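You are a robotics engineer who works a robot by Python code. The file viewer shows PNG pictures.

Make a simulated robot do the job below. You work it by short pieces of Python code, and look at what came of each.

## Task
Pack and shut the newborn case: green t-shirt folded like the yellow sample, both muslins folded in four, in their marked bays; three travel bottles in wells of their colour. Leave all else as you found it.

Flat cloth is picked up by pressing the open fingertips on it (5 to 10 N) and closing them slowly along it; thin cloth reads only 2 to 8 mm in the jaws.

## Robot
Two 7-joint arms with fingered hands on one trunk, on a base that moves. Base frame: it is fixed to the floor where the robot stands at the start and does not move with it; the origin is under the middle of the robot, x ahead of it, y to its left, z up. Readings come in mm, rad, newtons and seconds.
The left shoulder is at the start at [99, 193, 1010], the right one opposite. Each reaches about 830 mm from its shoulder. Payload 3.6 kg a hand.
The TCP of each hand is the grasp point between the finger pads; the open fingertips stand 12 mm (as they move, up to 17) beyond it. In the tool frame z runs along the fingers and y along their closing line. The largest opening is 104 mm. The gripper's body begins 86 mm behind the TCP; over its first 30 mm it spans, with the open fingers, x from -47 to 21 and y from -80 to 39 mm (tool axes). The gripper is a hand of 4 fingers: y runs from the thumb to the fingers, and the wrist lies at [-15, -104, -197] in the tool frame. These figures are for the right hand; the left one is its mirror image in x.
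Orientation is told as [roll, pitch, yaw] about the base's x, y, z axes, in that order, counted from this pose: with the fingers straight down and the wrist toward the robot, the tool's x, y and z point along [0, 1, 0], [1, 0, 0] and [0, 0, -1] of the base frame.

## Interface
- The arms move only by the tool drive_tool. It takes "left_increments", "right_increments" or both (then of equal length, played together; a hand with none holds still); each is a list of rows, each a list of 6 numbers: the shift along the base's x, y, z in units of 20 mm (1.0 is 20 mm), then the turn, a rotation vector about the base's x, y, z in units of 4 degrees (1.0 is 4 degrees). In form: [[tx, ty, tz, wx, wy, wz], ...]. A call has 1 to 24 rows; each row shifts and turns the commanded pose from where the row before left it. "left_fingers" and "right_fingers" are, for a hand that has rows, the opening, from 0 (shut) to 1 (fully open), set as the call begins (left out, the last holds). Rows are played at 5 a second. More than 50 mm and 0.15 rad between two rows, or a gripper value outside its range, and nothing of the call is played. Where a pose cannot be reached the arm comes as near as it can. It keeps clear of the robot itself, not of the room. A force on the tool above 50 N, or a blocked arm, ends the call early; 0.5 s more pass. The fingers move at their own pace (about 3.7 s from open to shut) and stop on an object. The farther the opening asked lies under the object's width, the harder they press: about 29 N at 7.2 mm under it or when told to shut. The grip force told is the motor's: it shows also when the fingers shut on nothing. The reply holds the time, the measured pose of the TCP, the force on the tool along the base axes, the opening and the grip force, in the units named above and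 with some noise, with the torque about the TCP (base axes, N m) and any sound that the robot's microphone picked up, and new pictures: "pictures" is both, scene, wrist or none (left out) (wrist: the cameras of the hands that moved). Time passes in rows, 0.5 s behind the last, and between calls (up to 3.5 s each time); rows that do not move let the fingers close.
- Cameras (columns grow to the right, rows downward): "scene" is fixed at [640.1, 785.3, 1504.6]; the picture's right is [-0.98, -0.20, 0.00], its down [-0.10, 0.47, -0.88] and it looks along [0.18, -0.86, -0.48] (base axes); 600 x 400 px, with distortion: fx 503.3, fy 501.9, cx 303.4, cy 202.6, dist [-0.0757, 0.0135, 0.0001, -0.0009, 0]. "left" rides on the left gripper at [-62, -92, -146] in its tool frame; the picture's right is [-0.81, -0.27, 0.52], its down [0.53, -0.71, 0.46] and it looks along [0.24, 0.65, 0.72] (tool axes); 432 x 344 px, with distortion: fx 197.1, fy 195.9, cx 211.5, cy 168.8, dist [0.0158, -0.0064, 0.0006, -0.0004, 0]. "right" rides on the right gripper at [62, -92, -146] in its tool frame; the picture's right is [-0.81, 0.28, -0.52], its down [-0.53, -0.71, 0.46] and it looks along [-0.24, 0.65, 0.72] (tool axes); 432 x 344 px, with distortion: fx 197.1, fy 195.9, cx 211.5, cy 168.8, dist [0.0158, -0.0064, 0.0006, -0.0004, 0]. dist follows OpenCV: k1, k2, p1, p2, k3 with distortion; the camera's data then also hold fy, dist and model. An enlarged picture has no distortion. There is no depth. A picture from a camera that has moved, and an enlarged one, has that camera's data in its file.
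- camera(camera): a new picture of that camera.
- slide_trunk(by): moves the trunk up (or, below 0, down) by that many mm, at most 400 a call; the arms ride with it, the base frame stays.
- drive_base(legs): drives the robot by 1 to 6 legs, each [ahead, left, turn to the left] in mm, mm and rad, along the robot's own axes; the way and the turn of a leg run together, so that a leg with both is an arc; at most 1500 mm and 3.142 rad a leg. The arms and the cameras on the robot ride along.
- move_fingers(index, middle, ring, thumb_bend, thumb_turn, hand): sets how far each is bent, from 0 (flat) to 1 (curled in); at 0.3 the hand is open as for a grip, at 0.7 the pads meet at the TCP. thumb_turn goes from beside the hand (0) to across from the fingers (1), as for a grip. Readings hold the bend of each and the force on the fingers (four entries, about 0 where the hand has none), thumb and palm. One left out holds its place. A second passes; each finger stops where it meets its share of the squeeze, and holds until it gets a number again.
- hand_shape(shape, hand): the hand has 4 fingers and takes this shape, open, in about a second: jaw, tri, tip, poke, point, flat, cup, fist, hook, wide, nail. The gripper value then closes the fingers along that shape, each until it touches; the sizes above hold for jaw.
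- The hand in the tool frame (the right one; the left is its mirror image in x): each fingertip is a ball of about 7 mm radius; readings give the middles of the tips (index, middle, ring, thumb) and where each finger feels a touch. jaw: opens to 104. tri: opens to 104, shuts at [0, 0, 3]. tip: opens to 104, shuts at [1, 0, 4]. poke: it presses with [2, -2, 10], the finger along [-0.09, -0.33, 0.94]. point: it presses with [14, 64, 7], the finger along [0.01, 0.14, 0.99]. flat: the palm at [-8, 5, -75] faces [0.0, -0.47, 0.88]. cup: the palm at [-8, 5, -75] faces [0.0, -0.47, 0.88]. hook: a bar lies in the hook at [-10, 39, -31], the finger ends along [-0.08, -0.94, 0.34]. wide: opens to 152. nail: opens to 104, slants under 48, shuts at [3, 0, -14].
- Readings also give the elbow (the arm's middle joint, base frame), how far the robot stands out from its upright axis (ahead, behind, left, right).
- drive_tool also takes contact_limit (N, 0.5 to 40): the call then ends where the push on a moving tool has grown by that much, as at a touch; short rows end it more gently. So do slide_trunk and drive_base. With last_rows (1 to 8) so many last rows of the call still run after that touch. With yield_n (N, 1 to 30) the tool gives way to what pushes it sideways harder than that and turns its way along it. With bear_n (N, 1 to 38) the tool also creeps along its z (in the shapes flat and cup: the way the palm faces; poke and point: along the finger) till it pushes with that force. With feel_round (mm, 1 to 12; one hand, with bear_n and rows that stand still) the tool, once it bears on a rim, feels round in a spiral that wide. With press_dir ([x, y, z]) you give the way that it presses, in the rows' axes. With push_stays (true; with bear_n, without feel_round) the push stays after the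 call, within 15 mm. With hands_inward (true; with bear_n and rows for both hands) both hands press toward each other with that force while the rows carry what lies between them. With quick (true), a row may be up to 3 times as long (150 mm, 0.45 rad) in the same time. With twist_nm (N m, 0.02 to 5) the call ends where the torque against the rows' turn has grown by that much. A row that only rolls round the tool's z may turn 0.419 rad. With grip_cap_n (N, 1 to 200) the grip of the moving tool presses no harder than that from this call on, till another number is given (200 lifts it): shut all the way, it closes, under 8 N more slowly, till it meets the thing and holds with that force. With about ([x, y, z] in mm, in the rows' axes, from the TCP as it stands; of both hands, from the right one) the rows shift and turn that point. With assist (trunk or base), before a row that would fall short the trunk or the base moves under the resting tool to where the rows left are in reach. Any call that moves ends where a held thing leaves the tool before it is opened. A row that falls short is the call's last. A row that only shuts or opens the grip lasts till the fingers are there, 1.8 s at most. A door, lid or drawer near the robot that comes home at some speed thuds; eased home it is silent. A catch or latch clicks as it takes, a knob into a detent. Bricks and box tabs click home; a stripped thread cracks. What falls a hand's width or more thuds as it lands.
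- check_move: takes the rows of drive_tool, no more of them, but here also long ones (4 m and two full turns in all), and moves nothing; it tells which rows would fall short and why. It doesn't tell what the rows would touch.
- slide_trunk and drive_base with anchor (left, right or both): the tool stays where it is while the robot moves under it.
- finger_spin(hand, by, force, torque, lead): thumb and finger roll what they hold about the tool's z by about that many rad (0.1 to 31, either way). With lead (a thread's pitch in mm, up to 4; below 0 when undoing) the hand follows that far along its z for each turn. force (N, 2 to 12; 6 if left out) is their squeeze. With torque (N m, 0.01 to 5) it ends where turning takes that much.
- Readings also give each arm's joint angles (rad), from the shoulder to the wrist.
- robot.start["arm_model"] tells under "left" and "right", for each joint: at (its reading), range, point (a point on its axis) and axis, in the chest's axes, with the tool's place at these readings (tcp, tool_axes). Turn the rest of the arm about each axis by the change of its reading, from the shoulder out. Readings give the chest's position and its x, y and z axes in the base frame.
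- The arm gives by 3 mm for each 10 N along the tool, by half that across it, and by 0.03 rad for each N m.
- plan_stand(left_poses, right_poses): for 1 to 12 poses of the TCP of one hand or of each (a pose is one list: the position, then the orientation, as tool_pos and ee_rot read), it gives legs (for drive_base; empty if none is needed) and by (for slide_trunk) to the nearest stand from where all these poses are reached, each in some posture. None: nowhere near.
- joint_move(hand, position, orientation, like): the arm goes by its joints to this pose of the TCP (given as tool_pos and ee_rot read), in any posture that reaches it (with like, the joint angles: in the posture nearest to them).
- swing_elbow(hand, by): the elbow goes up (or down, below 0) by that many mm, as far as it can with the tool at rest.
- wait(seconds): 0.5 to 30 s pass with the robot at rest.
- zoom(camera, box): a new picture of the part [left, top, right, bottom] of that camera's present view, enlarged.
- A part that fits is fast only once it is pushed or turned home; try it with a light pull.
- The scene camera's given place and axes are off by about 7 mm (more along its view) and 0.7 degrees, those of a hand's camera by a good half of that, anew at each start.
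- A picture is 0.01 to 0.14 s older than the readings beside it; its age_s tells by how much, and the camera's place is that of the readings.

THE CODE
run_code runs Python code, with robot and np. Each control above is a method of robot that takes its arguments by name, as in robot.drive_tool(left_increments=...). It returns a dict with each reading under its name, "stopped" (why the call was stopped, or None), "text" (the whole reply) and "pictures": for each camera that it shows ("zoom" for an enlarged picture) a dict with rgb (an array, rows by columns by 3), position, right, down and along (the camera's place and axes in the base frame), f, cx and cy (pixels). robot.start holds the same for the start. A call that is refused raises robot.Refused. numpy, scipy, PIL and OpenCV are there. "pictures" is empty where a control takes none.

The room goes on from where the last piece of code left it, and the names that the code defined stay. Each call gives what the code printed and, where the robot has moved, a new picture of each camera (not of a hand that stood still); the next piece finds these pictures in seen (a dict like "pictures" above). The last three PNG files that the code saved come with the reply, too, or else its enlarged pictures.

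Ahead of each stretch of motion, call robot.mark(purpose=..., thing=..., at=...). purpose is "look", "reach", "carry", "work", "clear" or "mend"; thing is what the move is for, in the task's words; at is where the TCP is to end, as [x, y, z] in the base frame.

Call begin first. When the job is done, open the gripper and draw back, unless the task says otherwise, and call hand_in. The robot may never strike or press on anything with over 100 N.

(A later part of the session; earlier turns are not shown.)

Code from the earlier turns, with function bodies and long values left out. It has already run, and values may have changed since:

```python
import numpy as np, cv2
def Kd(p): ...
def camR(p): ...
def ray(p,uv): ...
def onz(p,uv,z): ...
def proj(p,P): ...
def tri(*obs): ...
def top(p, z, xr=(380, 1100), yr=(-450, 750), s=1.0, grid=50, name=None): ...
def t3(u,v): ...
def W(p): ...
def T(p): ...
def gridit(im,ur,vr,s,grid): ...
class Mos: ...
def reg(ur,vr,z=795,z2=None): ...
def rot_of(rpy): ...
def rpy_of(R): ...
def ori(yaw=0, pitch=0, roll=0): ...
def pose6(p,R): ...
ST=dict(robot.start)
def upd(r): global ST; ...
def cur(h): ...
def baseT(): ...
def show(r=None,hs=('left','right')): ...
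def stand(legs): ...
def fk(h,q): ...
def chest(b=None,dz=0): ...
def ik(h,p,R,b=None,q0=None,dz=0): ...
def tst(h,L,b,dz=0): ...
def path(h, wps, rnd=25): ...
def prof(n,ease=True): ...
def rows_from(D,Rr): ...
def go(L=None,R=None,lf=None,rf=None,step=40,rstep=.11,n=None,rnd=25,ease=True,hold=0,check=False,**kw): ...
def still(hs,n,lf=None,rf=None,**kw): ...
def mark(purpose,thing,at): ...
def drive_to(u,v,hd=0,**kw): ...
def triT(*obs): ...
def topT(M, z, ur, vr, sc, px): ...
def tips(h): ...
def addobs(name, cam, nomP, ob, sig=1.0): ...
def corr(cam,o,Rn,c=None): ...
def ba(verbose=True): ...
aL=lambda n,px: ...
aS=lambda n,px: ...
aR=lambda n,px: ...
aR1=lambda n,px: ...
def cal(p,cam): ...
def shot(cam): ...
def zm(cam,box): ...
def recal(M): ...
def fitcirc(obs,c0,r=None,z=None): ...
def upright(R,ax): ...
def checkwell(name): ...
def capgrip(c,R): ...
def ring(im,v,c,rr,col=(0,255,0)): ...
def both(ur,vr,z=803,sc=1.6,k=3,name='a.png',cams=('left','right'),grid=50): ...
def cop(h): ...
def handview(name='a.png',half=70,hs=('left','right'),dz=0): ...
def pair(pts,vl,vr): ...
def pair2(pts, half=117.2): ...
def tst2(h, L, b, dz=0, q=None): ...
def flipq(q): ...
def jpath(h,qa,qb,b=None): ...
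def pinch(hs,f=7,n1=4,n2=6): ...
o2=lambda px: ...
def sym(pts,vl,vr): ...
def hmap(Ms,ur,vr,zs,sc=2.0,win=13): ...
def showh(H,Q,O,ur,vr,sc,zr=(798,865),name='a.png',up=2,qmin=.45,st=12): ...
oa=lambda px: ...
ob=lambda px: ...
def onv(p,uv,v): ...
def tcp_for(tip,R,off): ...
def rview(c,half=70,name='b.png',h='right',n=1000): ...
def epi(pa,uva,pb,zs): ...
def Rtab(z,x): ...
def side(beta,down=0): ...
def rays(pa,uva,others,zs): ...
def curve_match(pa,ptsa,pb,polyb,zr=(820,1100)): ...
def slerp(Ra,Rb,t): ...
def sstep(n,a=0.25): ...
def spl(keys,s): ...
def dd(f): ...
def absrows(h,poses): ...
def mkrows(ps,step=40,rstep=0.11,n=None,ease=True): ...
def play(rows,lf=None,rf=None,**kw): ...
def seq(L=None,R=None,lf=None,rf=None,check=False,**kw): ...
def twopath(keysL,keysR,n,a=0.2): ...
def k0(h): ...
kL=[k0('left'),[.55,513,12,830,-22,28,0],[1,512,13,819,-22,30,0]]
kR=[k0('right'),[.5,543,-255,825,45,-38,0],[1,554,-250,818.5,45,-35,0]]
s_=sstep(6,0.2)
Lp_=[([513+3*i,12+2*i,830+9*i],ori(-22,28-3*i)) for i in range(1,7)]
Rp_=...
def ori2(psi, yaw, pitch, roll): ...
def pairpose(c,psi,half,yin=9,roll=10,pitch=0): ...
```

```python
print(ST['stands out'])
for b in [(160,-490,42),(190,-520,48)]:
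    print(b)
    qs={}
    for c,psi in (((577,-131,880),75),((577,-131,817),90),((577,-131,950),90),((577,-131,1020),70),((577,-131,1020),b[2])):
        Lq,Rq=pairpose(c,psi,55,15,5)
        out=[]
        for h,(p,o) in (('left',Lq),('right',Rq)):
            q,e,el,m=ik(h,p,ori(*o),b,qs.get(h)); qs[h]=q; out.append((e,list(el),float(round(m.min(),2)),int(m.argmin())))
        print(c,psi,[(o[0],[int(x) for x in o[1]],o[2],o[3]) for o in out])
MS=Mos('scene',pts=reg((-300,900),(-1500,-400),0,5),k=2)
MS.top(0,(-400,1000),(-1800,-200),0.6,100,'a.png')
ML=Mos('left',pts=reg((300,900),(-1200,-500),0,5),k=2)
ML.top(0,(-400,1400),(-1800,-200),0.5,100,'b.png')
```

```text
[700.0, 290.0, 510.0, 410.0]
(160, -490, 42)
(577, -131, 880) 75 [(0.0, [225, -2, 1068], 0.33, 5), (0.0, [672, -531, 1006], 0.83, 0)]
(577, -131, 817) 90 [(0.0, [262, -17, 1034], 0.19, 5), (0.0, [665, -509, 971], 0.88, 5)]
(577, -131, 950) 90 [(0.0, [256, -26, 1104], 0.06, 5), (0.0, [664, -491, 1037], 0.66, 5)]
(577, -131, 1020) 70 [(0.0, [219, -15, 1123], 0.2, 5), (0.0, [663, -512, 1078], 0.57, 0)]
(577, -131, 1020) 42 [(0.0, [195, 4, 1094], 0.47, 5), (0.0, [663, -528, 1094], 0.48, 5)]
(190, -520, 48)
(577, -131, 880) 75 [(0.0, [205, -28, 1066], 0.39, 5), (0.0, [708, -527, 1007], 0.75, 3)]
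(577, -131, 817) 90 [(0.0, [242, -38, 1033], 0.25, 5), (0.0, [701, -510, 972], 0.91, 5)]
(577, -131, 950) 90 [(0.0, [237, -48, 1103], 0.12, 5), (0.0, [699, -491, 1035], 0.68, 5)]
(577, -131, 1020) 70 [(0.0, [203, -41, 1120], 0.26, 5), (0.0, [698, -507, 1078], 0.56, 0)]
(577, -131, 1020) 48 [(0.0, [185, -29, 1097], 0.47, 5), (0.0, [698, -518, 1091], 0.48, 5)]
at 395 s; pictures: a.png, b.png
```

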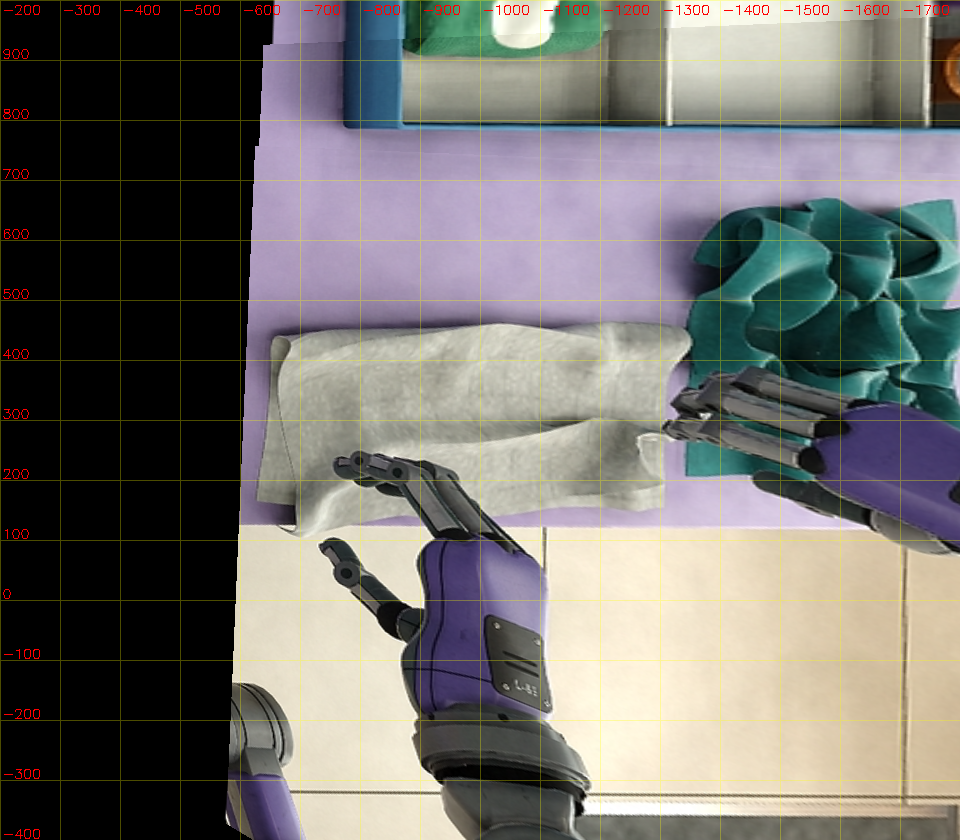

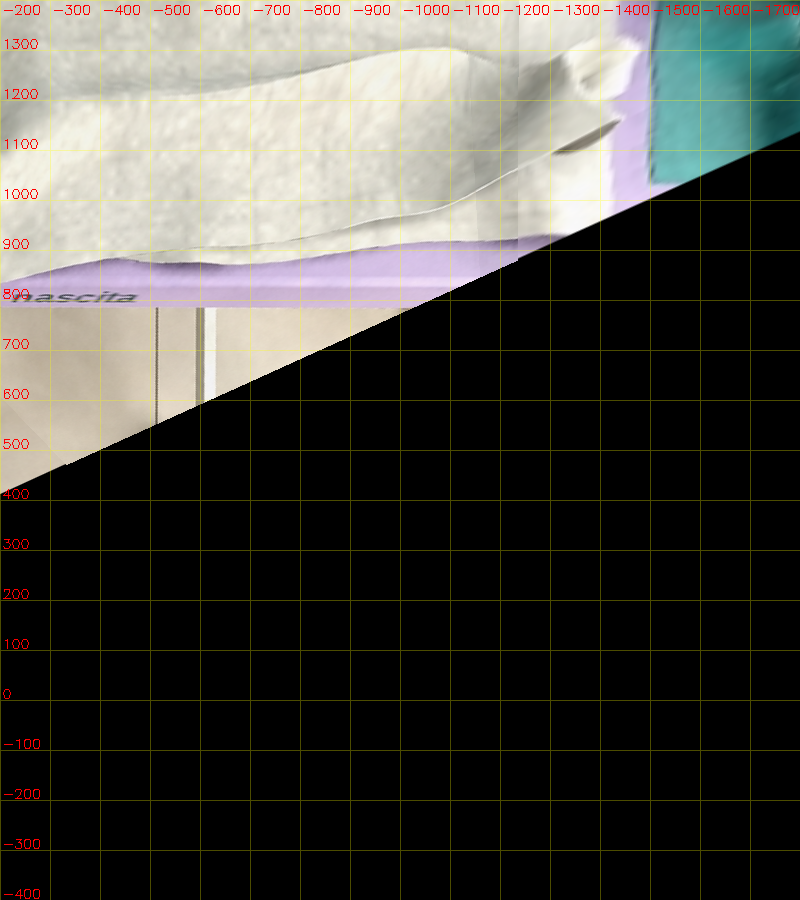

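```python
dd(drive_to)
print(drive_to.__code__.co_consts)
Lq,Rq=pairpose((577,-131,817),90,55,15,5)
print(robot.plan_stand(left_poses=[pose6(Lq[0],ori(*Lq[1]))],right_poses=[pose6(Rq[0],ori(*Rq[1]))])['text'])
print(ST['robot x, y, heading'])
```

```text
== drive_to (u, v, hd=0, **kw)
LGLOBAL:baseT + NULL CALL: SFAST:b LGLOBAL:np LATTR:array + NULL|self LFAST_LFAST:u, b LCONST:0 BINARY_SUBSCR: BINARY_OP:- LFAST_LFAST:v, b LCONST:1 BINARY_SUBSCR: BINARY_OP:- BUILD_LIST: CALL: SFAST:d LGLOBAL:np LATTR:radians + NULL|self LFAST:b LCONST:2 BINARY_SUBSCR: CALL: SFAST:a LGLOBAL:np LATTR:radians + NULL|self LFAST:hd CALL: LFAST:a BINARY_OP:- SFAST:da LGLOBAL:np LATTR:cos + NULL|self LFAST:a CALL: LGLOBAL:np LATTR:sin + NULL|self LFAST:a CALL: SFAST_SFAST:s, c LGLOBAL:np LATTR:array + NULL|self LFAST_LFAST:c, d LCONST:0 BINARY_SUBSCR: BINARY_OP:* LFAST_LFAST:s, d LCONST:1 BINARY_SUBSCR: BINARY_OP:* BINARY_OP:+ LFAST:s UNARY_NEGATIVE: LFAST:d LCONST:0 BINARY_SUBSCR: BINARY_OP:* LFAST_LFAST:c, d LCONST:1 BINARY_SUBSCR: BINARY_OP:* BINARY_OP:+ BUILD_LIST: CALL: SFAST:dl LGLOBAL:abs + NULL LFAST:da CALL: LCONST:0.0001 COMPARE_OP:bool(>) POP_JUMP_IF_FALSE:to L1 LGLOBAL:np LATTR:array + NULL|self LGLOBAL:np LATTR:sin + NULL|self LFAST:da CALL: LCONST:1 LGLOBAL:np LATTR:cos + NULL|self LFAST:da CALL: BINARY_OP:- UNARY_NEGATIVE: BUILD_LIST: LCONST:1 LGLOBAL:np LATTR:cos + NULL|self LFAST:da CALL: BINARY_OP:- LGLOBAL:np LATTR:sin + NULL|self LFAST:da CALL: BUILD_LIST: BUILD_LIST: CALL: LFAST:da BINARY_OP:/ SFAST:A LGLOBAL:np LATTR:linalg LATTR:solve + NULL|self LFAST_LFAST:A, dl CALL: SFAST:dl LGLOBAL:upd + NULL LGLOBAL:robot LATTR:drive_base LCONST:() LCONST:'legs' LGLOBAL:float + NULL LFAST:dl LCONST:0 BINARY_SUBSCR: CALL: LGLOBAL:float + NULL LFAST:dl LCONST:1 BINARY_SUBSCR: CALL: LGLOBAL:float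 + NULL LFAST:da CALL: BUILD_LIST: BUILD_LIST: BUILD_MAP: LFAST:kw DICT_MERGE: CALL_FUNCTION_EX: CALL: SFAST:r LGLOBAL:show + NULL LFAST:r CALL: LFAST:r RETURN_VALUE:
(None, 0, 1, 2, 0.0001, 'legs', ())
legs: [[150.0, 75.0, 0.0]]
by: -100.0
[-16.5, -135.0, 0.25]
at 395 s; pictures: scene
```

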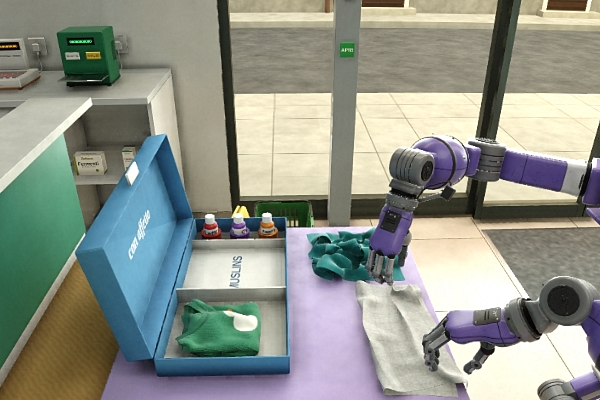

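```python
mark('reach','white muslin',[632,-131,817])
r=drive_to(165,-495,43)
both((470,720),(-320,80),z=803,sc=1.8,k=3,name='b.png')
```

```text
left p [481.   17.  884.5] yaw/pitch/roll [20.8 10.2 -0.1] F [-0.4 -0.1 -0.1] open 40.3 grip 0.1 ff [0.0, 0.0, 0.0, 0.0, 0.1, 0.1] elb [  62.   24. 1035.]
right p [ 688.9 -144.1  880.2] yaw/pitch/roll [ 92.9 -12.8   0.1] F [-0.5  0.1 -0.1] open 41.8 grip 0.1 ff [0.0, 0.0, 0.0, 0.0, 0.0, 0.0] elb [ 662. -480. 1030.]
t 399.6 base [ 155.4 -489.2   43. ]
at 400 s; pictures: scene, right, left, b.png
```

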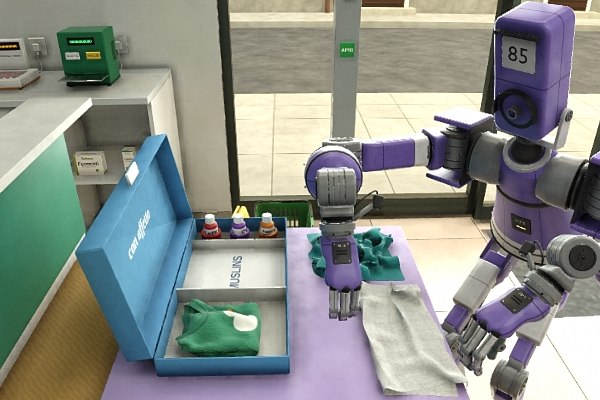

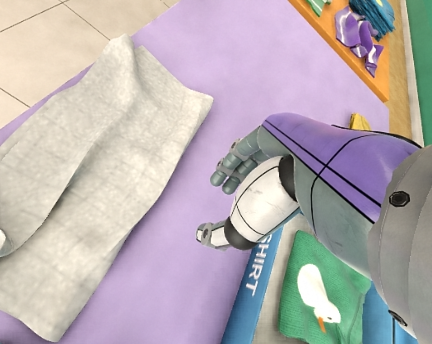

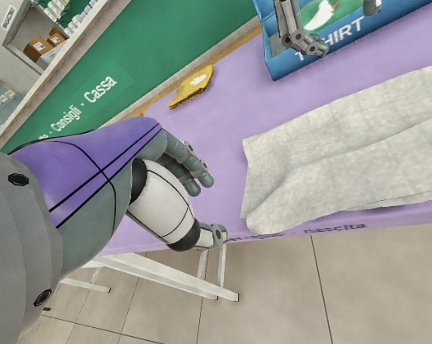

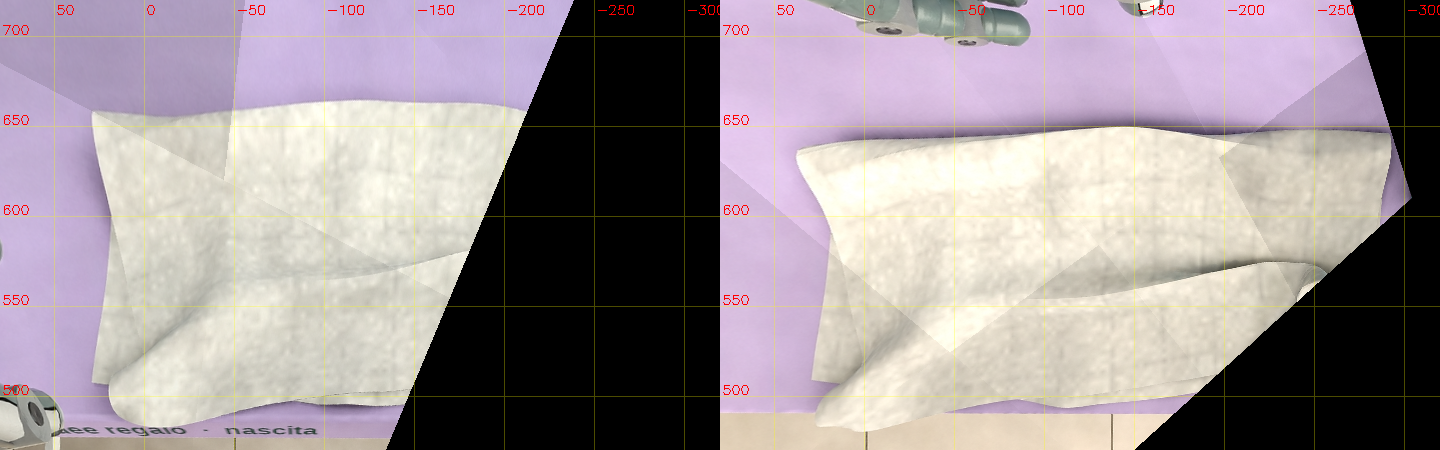

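```python
Lq,Rq=pairpose((576,-133,820),90,52.5,15,6,1.5)
oL,oR=ori(*Lq[1]),ori(*Rq[1])
Lp_=[([505,-70,880],ori(50,4,-3)),(Lq[0]+[-4,0,38],oL),(Lq[0],oL)]
Rp_=[([660,-138,878],ori(100,-5,3)),(Rq[0]+[4,0,38],oR),(Rq[0],oR)]
go(L=Lp_,R=Rp_,step=20,rnd=14,check=True)
```

```text
13 rows: every row is in reach
left fingertips at the last pose, as now bent (base frame): [[547.0, 27.0, 817.0], [530.0, 27.0, 816.0], [512.0, 27.0, 817.0], [540.0, -28.0, 816.0]]
right fingertips at the last pose, as now bent (base frame): [[623.0, 47.0, 817.0], [637.0, 54.0, 816.0], [652.0, 63.0, 817.0], [656.0, 2.0, 816.0]]
at 400 s; pictures: scene
```

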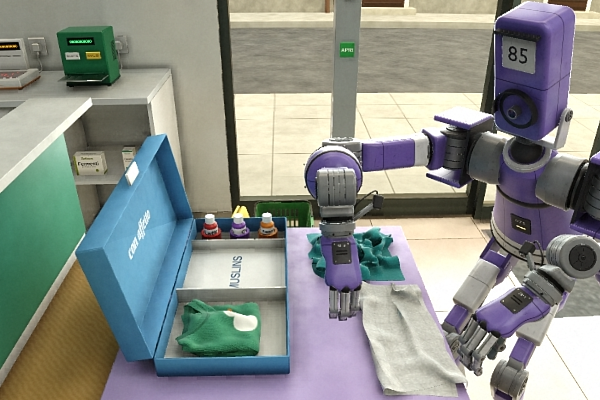

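```python
r=go(L=Lp_,R=Rp_,step=20,rnd=14,lf=42,rf=42)
print(tips('left').round(1),tips('right').round(1))
MS=Mos('scene',pts=reg((480,720),(-300,20),800,870),k=4)
vc=MS.view([580,-130,820],170,900,'c.png')
handview('a.png',70)
```

```text
left p [ 523.6 -133.2  820.5] yaw/pitch/roll [75.   1.6 -6.2] F [-0.3 -0.1  0.3] open 41.4 grip 0.2 ff [0.0, 0.0, 0.0, 0.1, 0.0, 0.0] elb [ 265.  -23. 1064.]
right p [ 629.6 -133.3  819.9] yaw/pitch/roll [105.1   1.4   6. ] F [-0.7 -0.  -0.5] open 42.6 grip 0.0 ff [0.0, 0.0, 0.0, 0.1, 0.0, 0.0] elb [ 669. -514.  963.]
t 403.1 base [ 155.4 -489.4   43. ]
  > left joints allow a turn about the tool's z of: [1.571, -1.047]
  > right joints allow a turn about the tool's z of: [1.222, -1.396]
[[ 536.5 -107.8  817.6]
 [ 520.5 -103.9  815.9]
 [ 503.9  -98.8  817.2]
 [ 516.8 -161.4  816.7]] [[ 616.1 -107.6  817.2]
 [ 632.3 -103.4  814.5]
 [ 648.  -100.   817.2]
 [ 636.3 -161.4  816.5]]
at 403 s; pictures: scene, right, left, c.png, a.png
```

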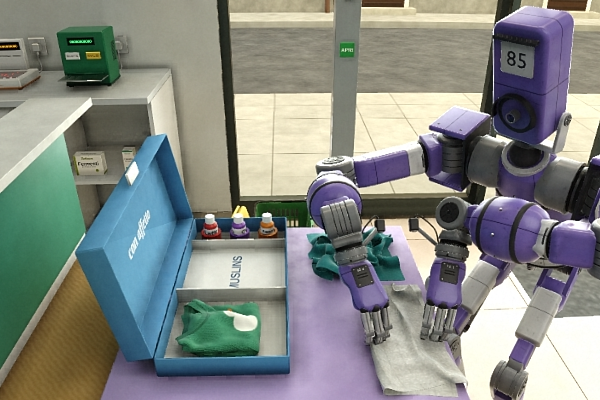

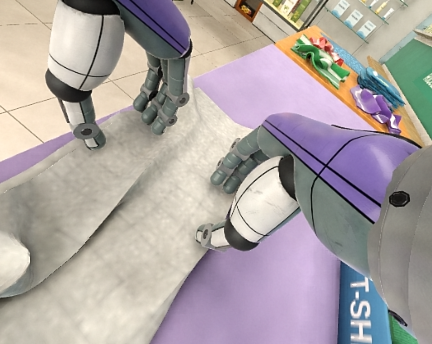

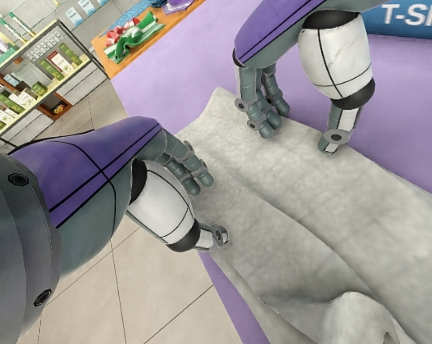

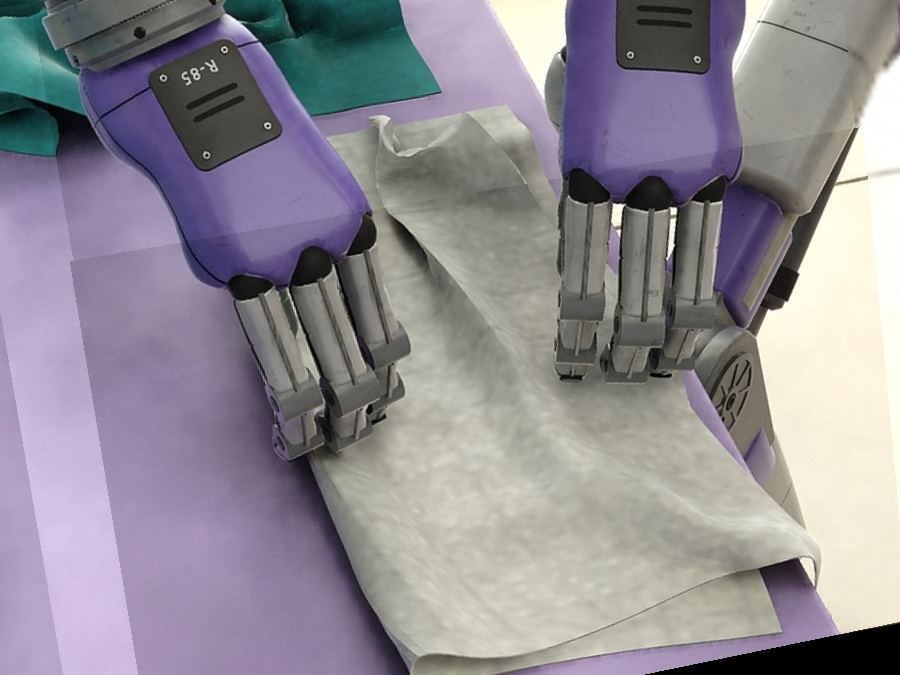

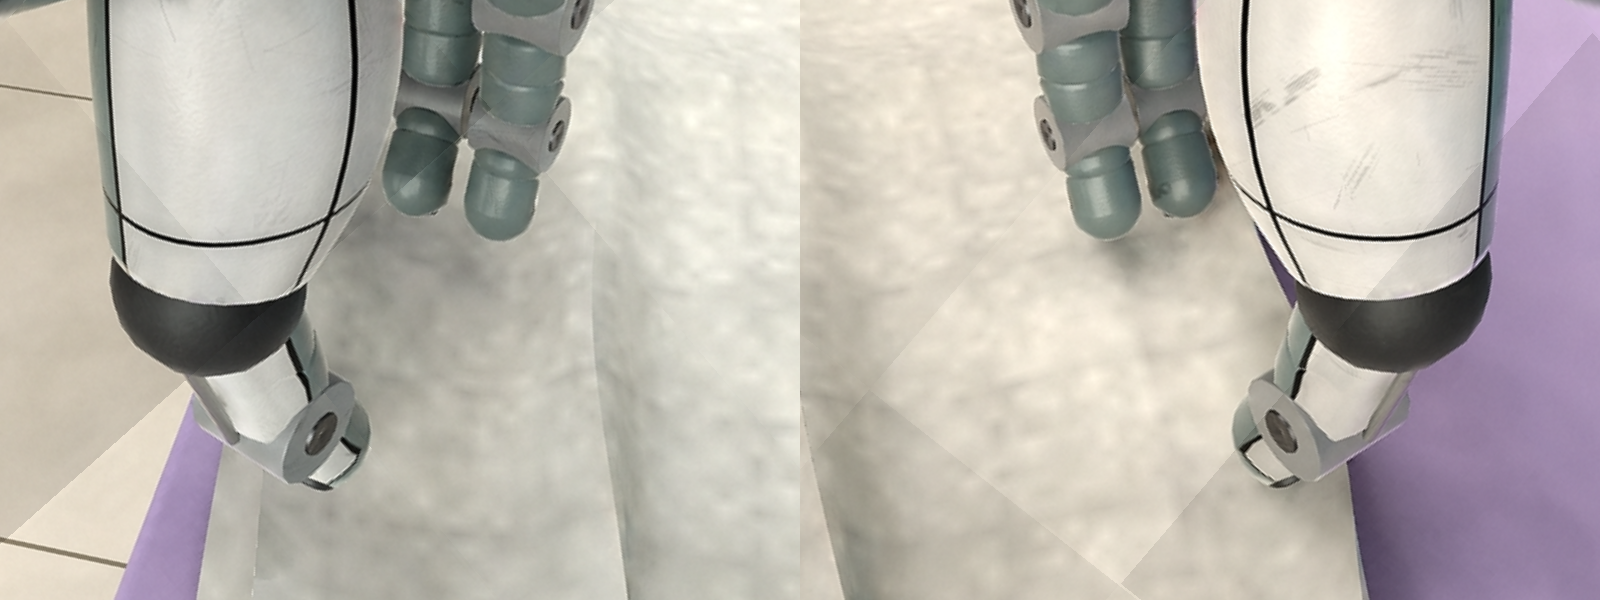

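```python
r=pinch(('left','right'),f=8)
MS=Mos('scene',pts=reg((480,720),(-300,20),800,870),k=4)
vc=MS.view([580,-130,820],170,900,'c.png')
handview('a.png',70)
```

```text
left p [ 523.8 -134.1  813.1] yaw/pitch/roll [74.9  1.2 -6.1] F [-0.9  0.2  8. ] open 42.2 grip 0.0 ff [0.0, 0.1, 0.1, 0.0, 0.1, 0.1] elb [ 265.  -23. 1059.]
right p [ 628.2 -132.9  813.9] yaw/pitch/roll [105.1   1.5   5.8] F [-0.5 -0.5  8.1] open 42.9 grip 0.0 ff [0.1, 0.0, 0.1, 0.0, 0.0, 0.0] elb [ 668. -514.  960.]
t 404.4 base [ 155.4 -489.4   43. ]
  > left joints allow a turn about the tool's z of: [1.571, -0.873]
  > right joints allow a turn about the tool's z of: [1.222, -1.396]
cop [array([  0.8, -22.9]), array([-10.3, -13.1])]
left p [ 525.9 -134.3  812.6] yaw/pitch/roll [74.9  1.7 -6.3] F [3.3 0.3 8.3] open 0.0 grip 29.2 ff [0.0, 0.0, 0.0, 0.0, 0.0, 0.0] elb [ 267.  -24. 1059.]
right p [ 625.3 -132.6  813.3] yaw/pitch/roll [105.3   1.8   5.8] F [-4.2 -1.   9.8] open 0.0 grip 28.8 ff [0.0, 0.0, 0.0, 0.1, 0.0, 0.1] elb [ 668. -514.  959.]
t 407.8 base [ 155.4 -489.4   43. ]
  > left joints allow a turn about the tool's z of: [1.571, -0.873]
  > right joints allow a turn about the tool's z of: [1.222, -1.396]
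cop [array([ 0.3, -2.6]), array([-13.1,   2.7])]
at 408 s; pictures: scene, right, left, c.png, a.png
```

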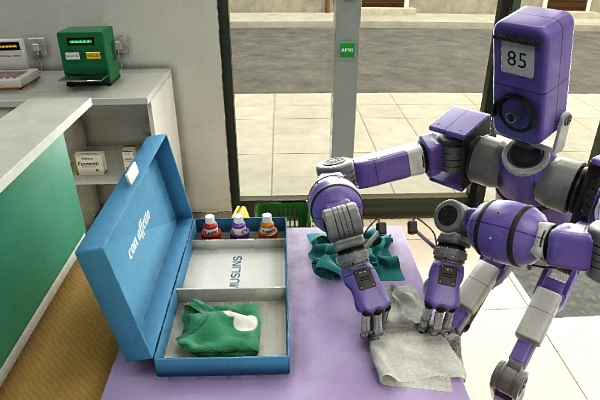

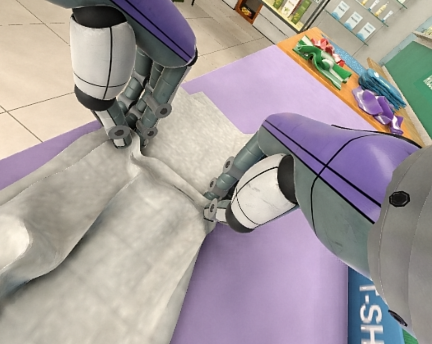

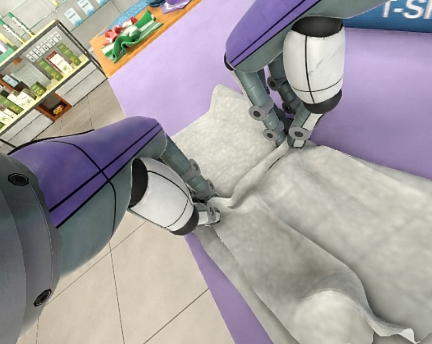

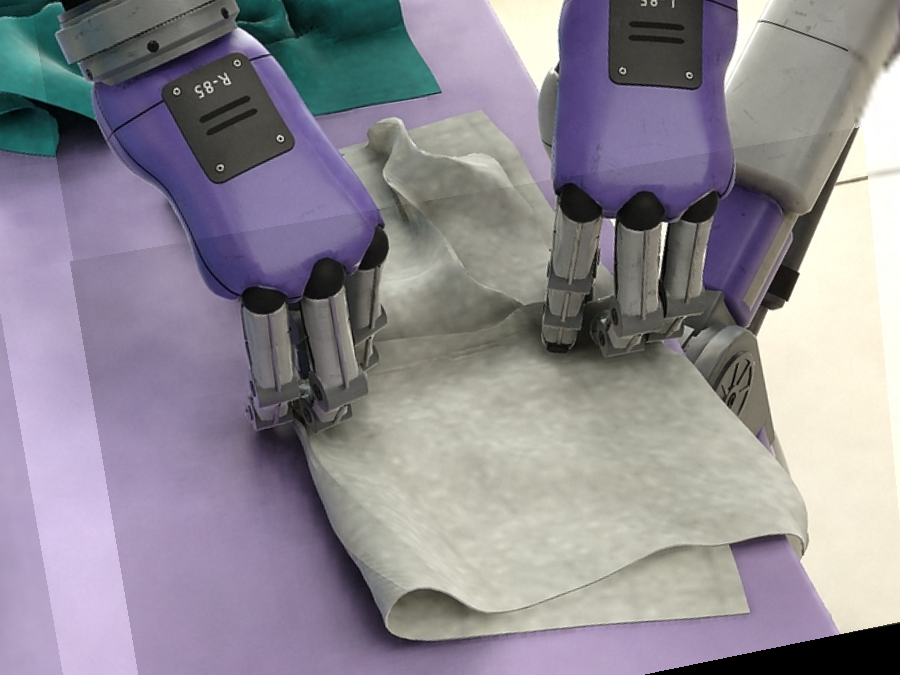

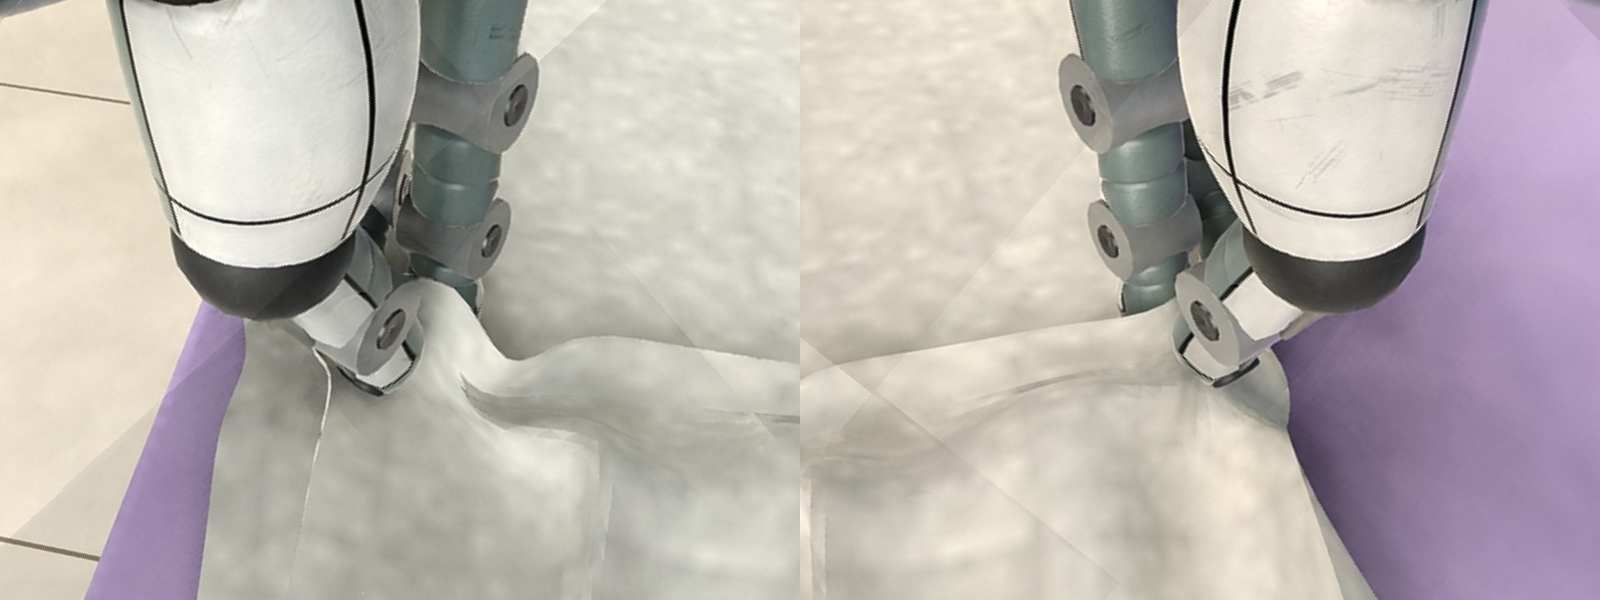

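```python
mark('work','white muslin',[625,-133,1020])
def pairseq(keys,n,a=0.25):
    # keys: s,u,v,z,psi,half,yin,roll,pitch
    K=spl(keys,sstep(n,a)); L_=[];R_=[]
    for k in K:
        l,r_=pairpose(k[:3],k[3],k[4],k[5],k[6],k[7]); L_.append((l[0],ori(*l[1]))); R_.append((r_[0],ori(*r_[1])))
    return L_,R_
A=pairseq([[0,575.6,-133.4,813,90,49.7,15,6,1.5],[1,576,-133.4,885,90,49,15,7,1]],7)
if seq(*A,check=True):
    r=seq(*A)
    MS=Mos('scene',pts=reg((480,720),(-300,20),800,900),k=4)
    vc=MS.view([580,-130,840],150,900,'c.png')
    handview('a.png',90)
```

```text
left 7 max step 13.1 max rot 0.006
right 7 max step 13.1 max rot 0.009
every row is in reach
left p [ 525.4 -133.2  881. ] yaw/pitch/roll [74.9  1.1 -6.7] F [ 0.6 -0.1 -0.2] open 0.0 grip 28.7 ff [0.1, 0.1, 0.1, 0.0, 0.0, 0.1] elb [ 255.  -26. 1095.]
right p [ 627.1 -134.6  879.4] yaw/pitch/roll [104.4   0.6   7.3] F [-1.6 -0.  -0.6] open 0.0 grip 29.6 ff [0.1, 0.0, 0.0, 0.0, 0.0, 0.0] elb [ 670. -504.  988.]
t 409.6 base [ 155.4 -489.4   43. ]
  > left joints allow a turn about the tool's z of: [4.712, -1.745]
  > right joints allow a turn about the tool's z of: [1.222, -1.222]
at 410 s; pictures: scene, right, left, c.png, a.png
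```

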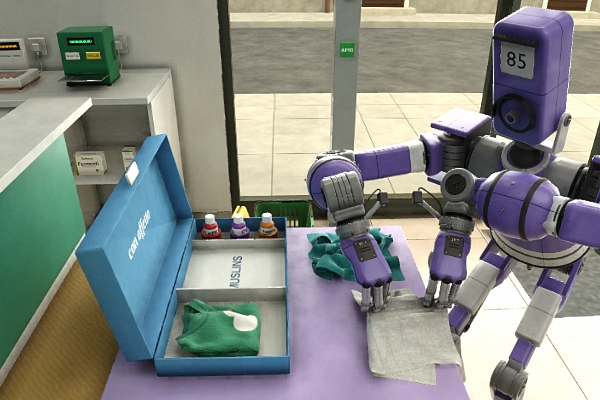

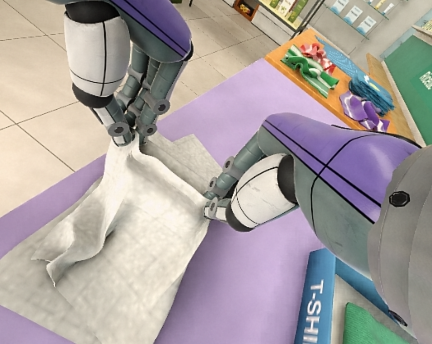

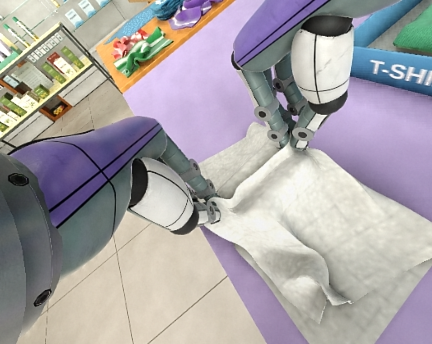

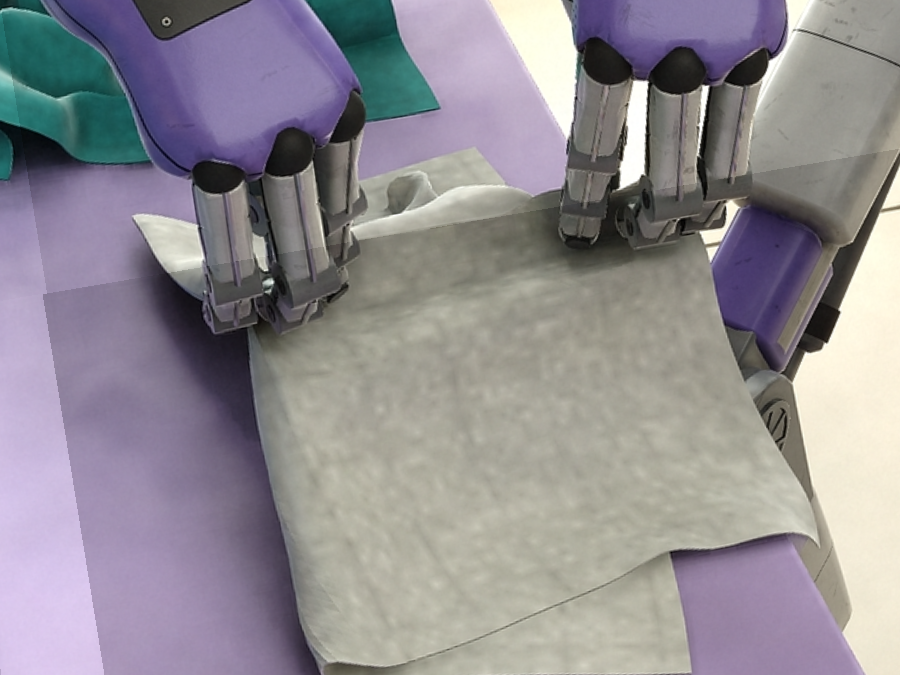

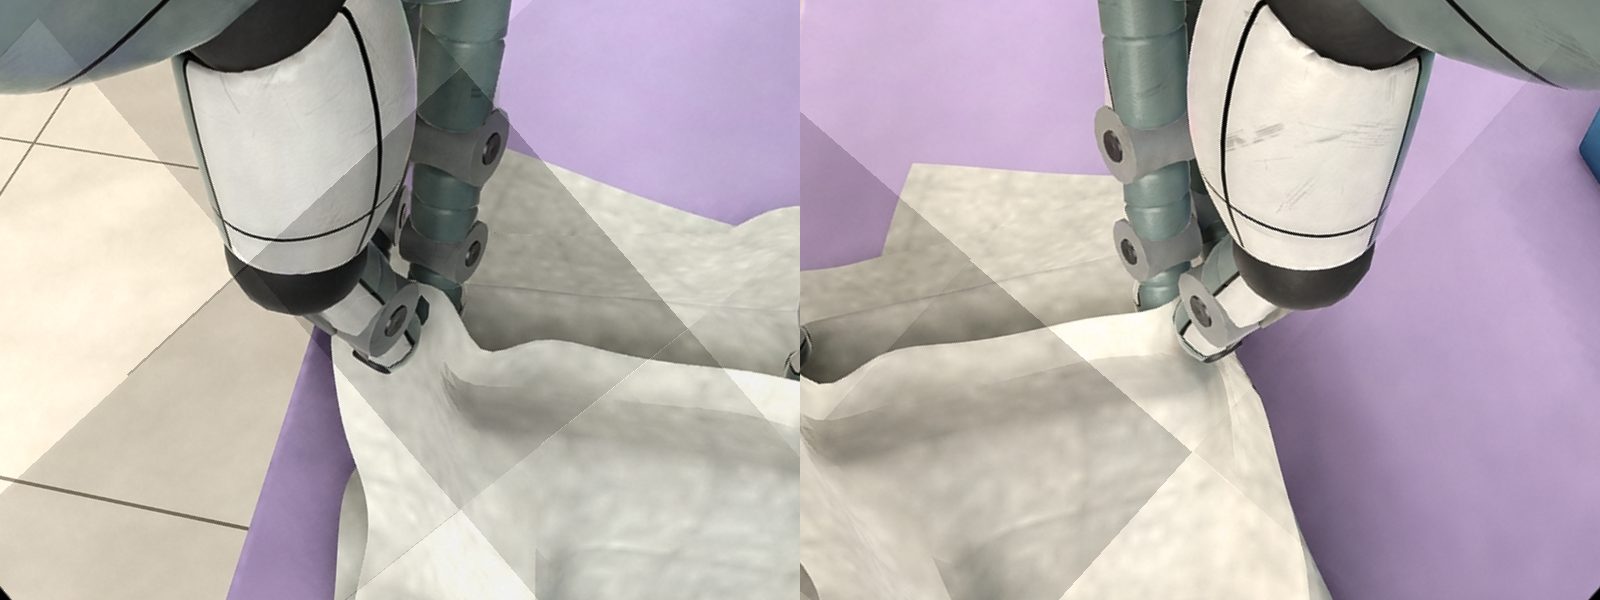

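```python
both((470,720),(-320,80),z=801,sc=1.8,k=3,name='b.png')
MS=Mos('scene',pts=reg((480,720),(-300,40),800,900),k=4)
MS.top(801,(470,720),(-340,60),2.4,50,'c.png')
MLl=Mos('left',pts=reg((480,580),(-260,-100),800,880),k=4)
va=MLl.view([515,-180,820],80,900,'a.png')
```

```text
at 410 s; pictures: b.png, c.png, a.png
```

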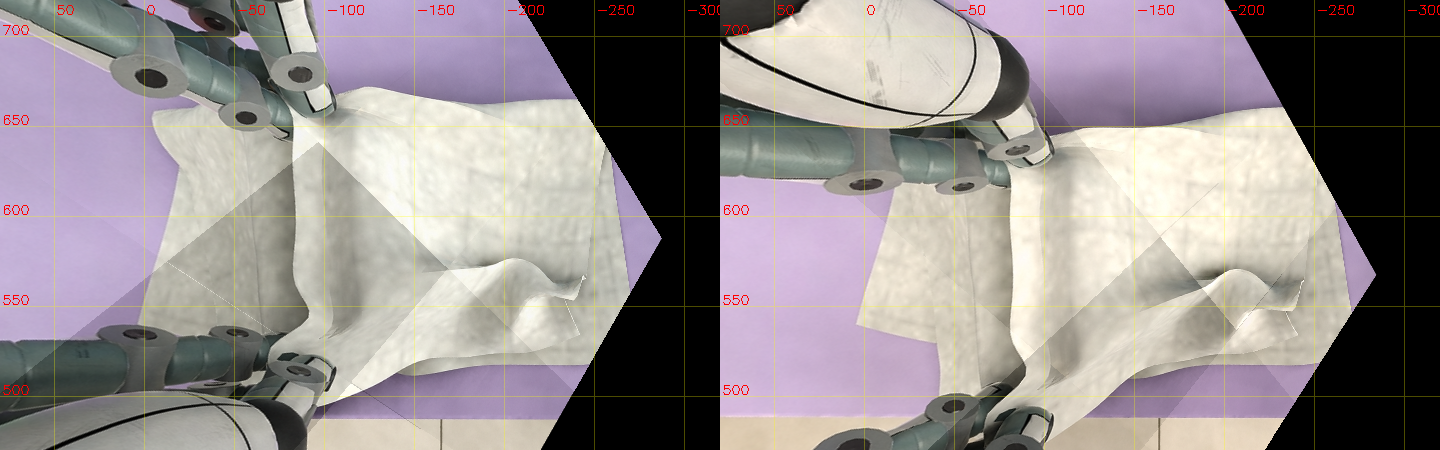

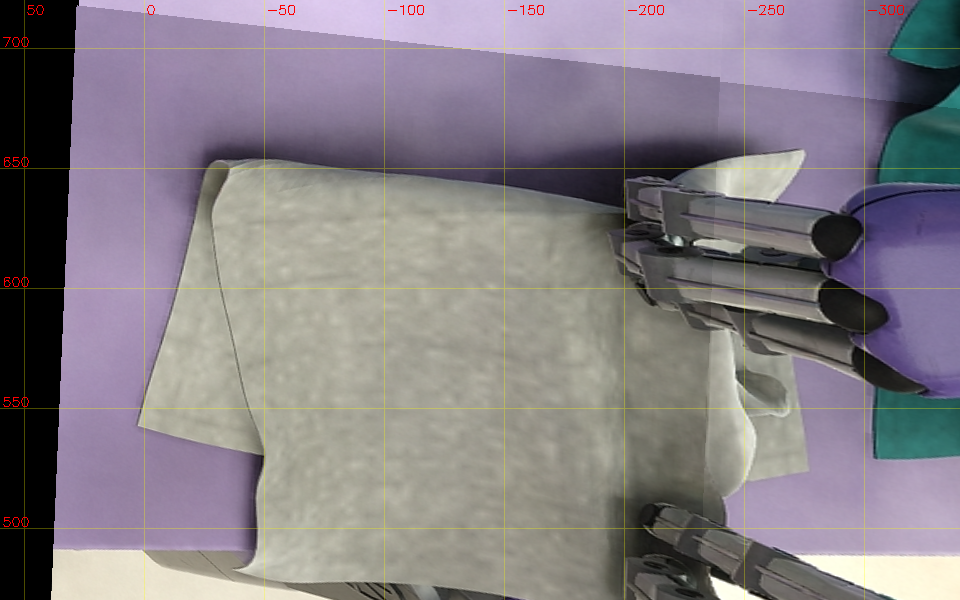

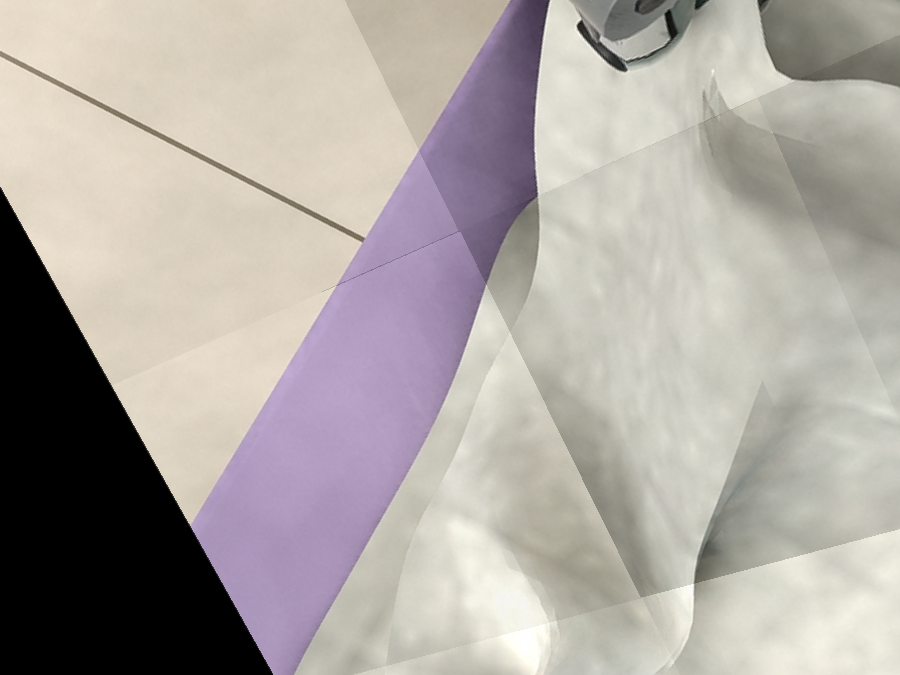

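```python
dd(cop)
mark('mend','white muslin',[540,-20,890])
A=pairseq([[0,576,-133.4,880,90,50,15,7,1],[1,580,-133.4,862,90,50,15,7,1]],3)
r=seq(*A)
r=still(('left','right'),4,lf=50,rf=50)
Lp_=[([527,-133,890],ori(72,0,-6)),([500,-60,905],ori(45,0,0)),([470,0,905],ori(28,0,0))]
Rp_=[([632,-134,890],ori(103,0,6)),([655,-150,905],ori(80,0,0)),([665,-160,905],ori(58,0,0))]
go(L=Lp_,R=Rp_,step=30,rnd=20,check=True)
for bu in (-55,-75):
    q=None
    for h,sg,v in (('left',-1,-18),('right',1,-258)):
        q=np.array([2.1,1.1,-1.5,2.0,0.8,-0.9,0.9]) if h=='left' else np.array([2.1,.8,-1.4,1.7,1.4,-1.0,0.1])
        for p,o in (([540,v,815],(sg*15,-5)),([468,v,815],(sg*15,-5)),([480,v,797],(sg*20,38)),([492,v,818],(sg*20,38)),([435,v,1000],(sg*12,-8)),([700,v,930],(sg*12,15))):
            q,e,el,m=ik(h,p,ori(*o),(bu,-135,0),q); print(bu,h,p,o,e,round(m.min(),2),m.argmin())
```

```text
== cop (h)
LGLOBAL:cur + NULL LFAST:h CALL: UNPACK_SEQUENCE: SFAST_SFAST:p, R LFAST:R LATTR:T LGLOBAL:np LATTR:array + NULL|self LGLOBAL:ST LFAST:h LCONST:'_ft_force' BINARY_OP:+ BINARY_SUBSCR: CALL: BINARY_OP:@ SFAST_LFAST:F, R LATTR:T LGLOBAL:np LATTR:array + NULL|self LGLOBAL:ST LFAST:h LCONST:'_moment' BINARY_OP:+ BINARY_SUBSCR: CALL: BINARY_OP:@ LCONST:1000 BINARY_OP:* SFAST:M LCONST:11.0 SFAST:z LGLOBAL:abs + NULL LFAST:F LCONST:2 BINARY_SUBSCR: CALL: LCONST:0.5 COMPARE_OP:bool(>) POP_JUMP_IF_FALSE:to L1 LFAST:F LCONST:2 BINARY_SUBSCR: JUMP_FORWARD:to L2 LGLOBAL:np LATTR:nan SFAST:fz LGLOBAL:np LATTR:round + NULL|self LFAST_LFAST:z, F LCONST:0 BINARY_SUBSCR: BINARY_OP:* LFAST:M LCONST:1 BINARY_SUBSCR: BINARY_OP:- LFAST:fz BINARY_OP:/ LFAST:M LCONST:0 BINARY_SUBSCR: LFAST_LFAST:z, F LCONST:1 BINARY_SUBSCR: BINARY_OP:* BINARY_OP:+ LFAST:fz BINARY_OP:/ BUILD_LIST: LCONST:1 CALL: RETURN_VALUE:
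left p [ 529.7 -133.6  861.4] yaw/pitch/roll [74.9  0.5 -6.8] F [-0.1 -0.2  0.3] open 0.0 grip 28.7 ff [0.0, 0.1, 0.0, 0.0, 0.0, 0.0] elb [ 259.  -25. 1084.]
right p [ 630.1 -132.8  862.5] yaw/pitch/roll [105.3   1.4   7. ] F [-1.2 -0.1 -0.4] open 0.0 grip 29.1 ff [0.0, 0.0, 0.0, 0.0, 0.1, 0.0] elb [ 670. -507.  982.]
t 410.6 base [ 155.4 -489.4   43. ]
  > left joints allow a turn about the tool's z of: [4.712, -1.047]
  > right joints allow a turn about the tool's z of: [1.222, -1.222]
left p [ 529.5 -133.5  861.8] yaw/pitch/roll [74.9  0.6 -6.8] F [-0.4 -0.2  0.3] open 50.2 grip 0.1 ff [0.0, 0.0, 0.0, 0.0, 0.0, 0.1] elb [ 259.  -25. 1085.]
right p [ 630.1 -132.9  862.5] yaw/pitch/roll [105.2   1.4   7. ] F [-0.7  0.1 -0.5] open 49.4 grip 0.1 ff [0.1, 0.1, 0.0, 0.1, 0.1, 0.1] elb [ 670. -507.  982.]
t 412.5 base [ 155.4 -489.4   43. ]
  > left joints allow a turn about the tool's z of: [4.712, -1.047]
  > right joints allow a turn about the tool's z of: [1.222, -1.222]
14 rows: every row is in reach
left fingertips at the last pose, as now bent (base frame): [[483.0, 134.0, 901.0], [473.0, 147.0, 901.0], [460.0, 159.0, 905.0], [431.0, 94.0, 902.0]]
right fingertips at the last pose, as now bent (base frame): [[688.0, 41.0, 900.0], [704.0, 36.0, 900.0], [721.0, 32.0, 904.0], [674.0, -22.0, 901.0]]
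-55 left [540, -18, 815] (-15, -5) 0.0 0.7 3
-55 left [468, -18, 815] (-15, -5) 0.0 0.4 3
-55 left [480, -18, 797] (-20, 38) 0.0 0.14 3
-55 left [492, -18, 818] (-20, 38) 0.0 0.15 3
-55 left [435, -18, 1000] (-12, -8) 0.0 0.21 5
-55 left [700, -18, 930] (-12, 15) 0.0 0.76 0
-55 right [540, -258, 815] (15, -5) 0.0 0.71 3
-55 right [468, -258, 815] (15, -5) 0.0 0.4 3
-55 right [480, -258, 797] (20, 38) 0.0 0.14 3
-55 right [492, -258, 818] (20, 38) 0.0 0.15 3
-55 right [435, -258, 1000] (12, -8) 0.0 0.17 5
-55 right [700, -258, 930] (12, 15) 0.0 0.78 0
-75 left [540, -18, 815] (-15, -5) 0.0 0.78 0
-75 left [468, -18, 815] (-15, -5) 0.0 0.48 3
-75 left [480, -18, 797] (-20, 38) 0.0 0.2 3
-75 left [492, -18, 818] (-20, 38) 0.0 0.22 3
-75 left [435, -18, 1000] (-12, -8) 0.0 0.2 5
-75 left [700, -18, 930] (-12, 15) 0.0 0.76 0
-75 right [540, -258, 815] (15, -5) 0.0 0.76 5
-75 right [468, -258, 815] (15, -5) 0.0 0.48 3
-75 right [480, -258, 797] (20, 38) 0.0 0.2 3
-75 right [492, -258, 818] (20, 38) 0.0 0.22 3
-75 right [435, -258, 1000] (12, -8) 0.0 0.17 5
-75 right [700, -258, 930] (12, 15) 0.0 0.78 0
at 413 s; pictures: scene, right, left
```

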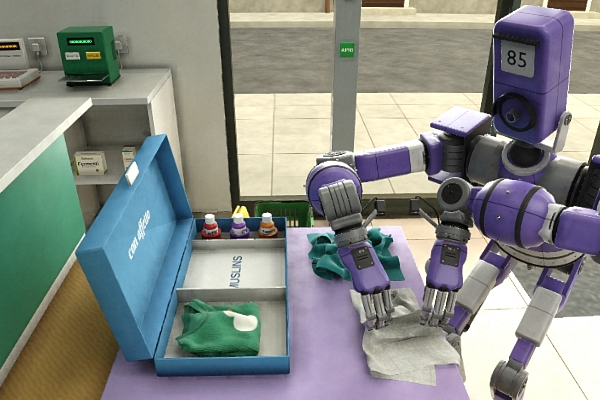

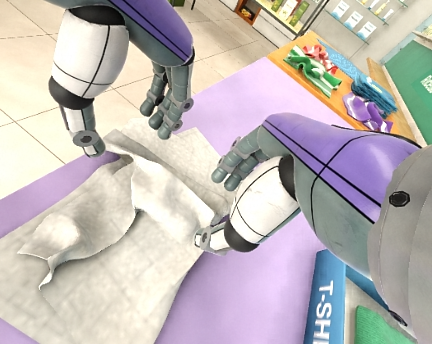

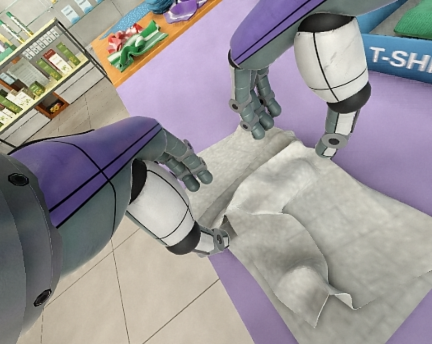

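```python
Lp_=[([527,-128,885],ori(70,0,-6)),([515,-60,895],ori(45,-2,0)),([505,0,895],ori(28,-4,0))]
Rp_=[([633,-136,885],ori(101,0,6)),([655,-160,895],ori(78,-2,0)),([662,-184,895],ori(58,-4,0))]
r=go(L=Lp_,R=Rp_,step=30,rnd=20)
r=drive_to(-58,-135,0)
both((450,720),(-320,80),z=801,sc=1.8,k=3,name='b.png')
MS=Mos('scene',pts=reg((480,720),(-300,20),800,870),k=4)
vc=MS.view([580,-130,820],170,900,'c.png')
```

```text
left p [5.054e+02 7.000e-01 8.951e+02] yaw/pitch/roll [28.3 -3.8 -0.1] F [-0.5 -0.2 -0.1] open 50.2 grip 0.1 ff [0.0, 0.1, 0.1, 0.0, 0.0, 0.1] elb [ 134.   21. 1067.]
right p [ 662.  -184.1  894.2] yaw/pitch/roll [58.  -4.1 -0.1] F [-0.4  0.3 -0.4] open 49.4 grip 0.1 ff [0.0, 0.0, 0.0, 0.1, 0.0, 0.0] elb [ 676. -544. 1026.]
t 414.8 base [ 155.4 -489.4   43. ]
  > left joints allow a turn about the tool's z of: [2.094, -2.443]
  > right joints allow a turn about the tool's z of: [2.443, -2.094]
left p [539.  -22.8 894.8] yaw/pitch/roll [-15.2  -3.8   0. ] F [-0.2  0.5  0. ] open 50.2 grip 0.1 ff [0.0, 0.0, 0.0, 0.0, 0.0, 0.0] elb [ 285.  248. 1067.]
right p [ 525.3 -264.6  894.5] yaw/pitch/roll [14.6 -4.2 -0.1] F [-0.   0.3 -0.3] open 49.4 grip 0.1 ff [0.0, 0.0, 0.0, 0.1, 0.1, 0.1] elb [ 287. -534. 1026.]
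t 419.2 base [ -50.4 -140.4   -0.7]
at 419 s; pictures: scene, right, left, b.png, c.png
```

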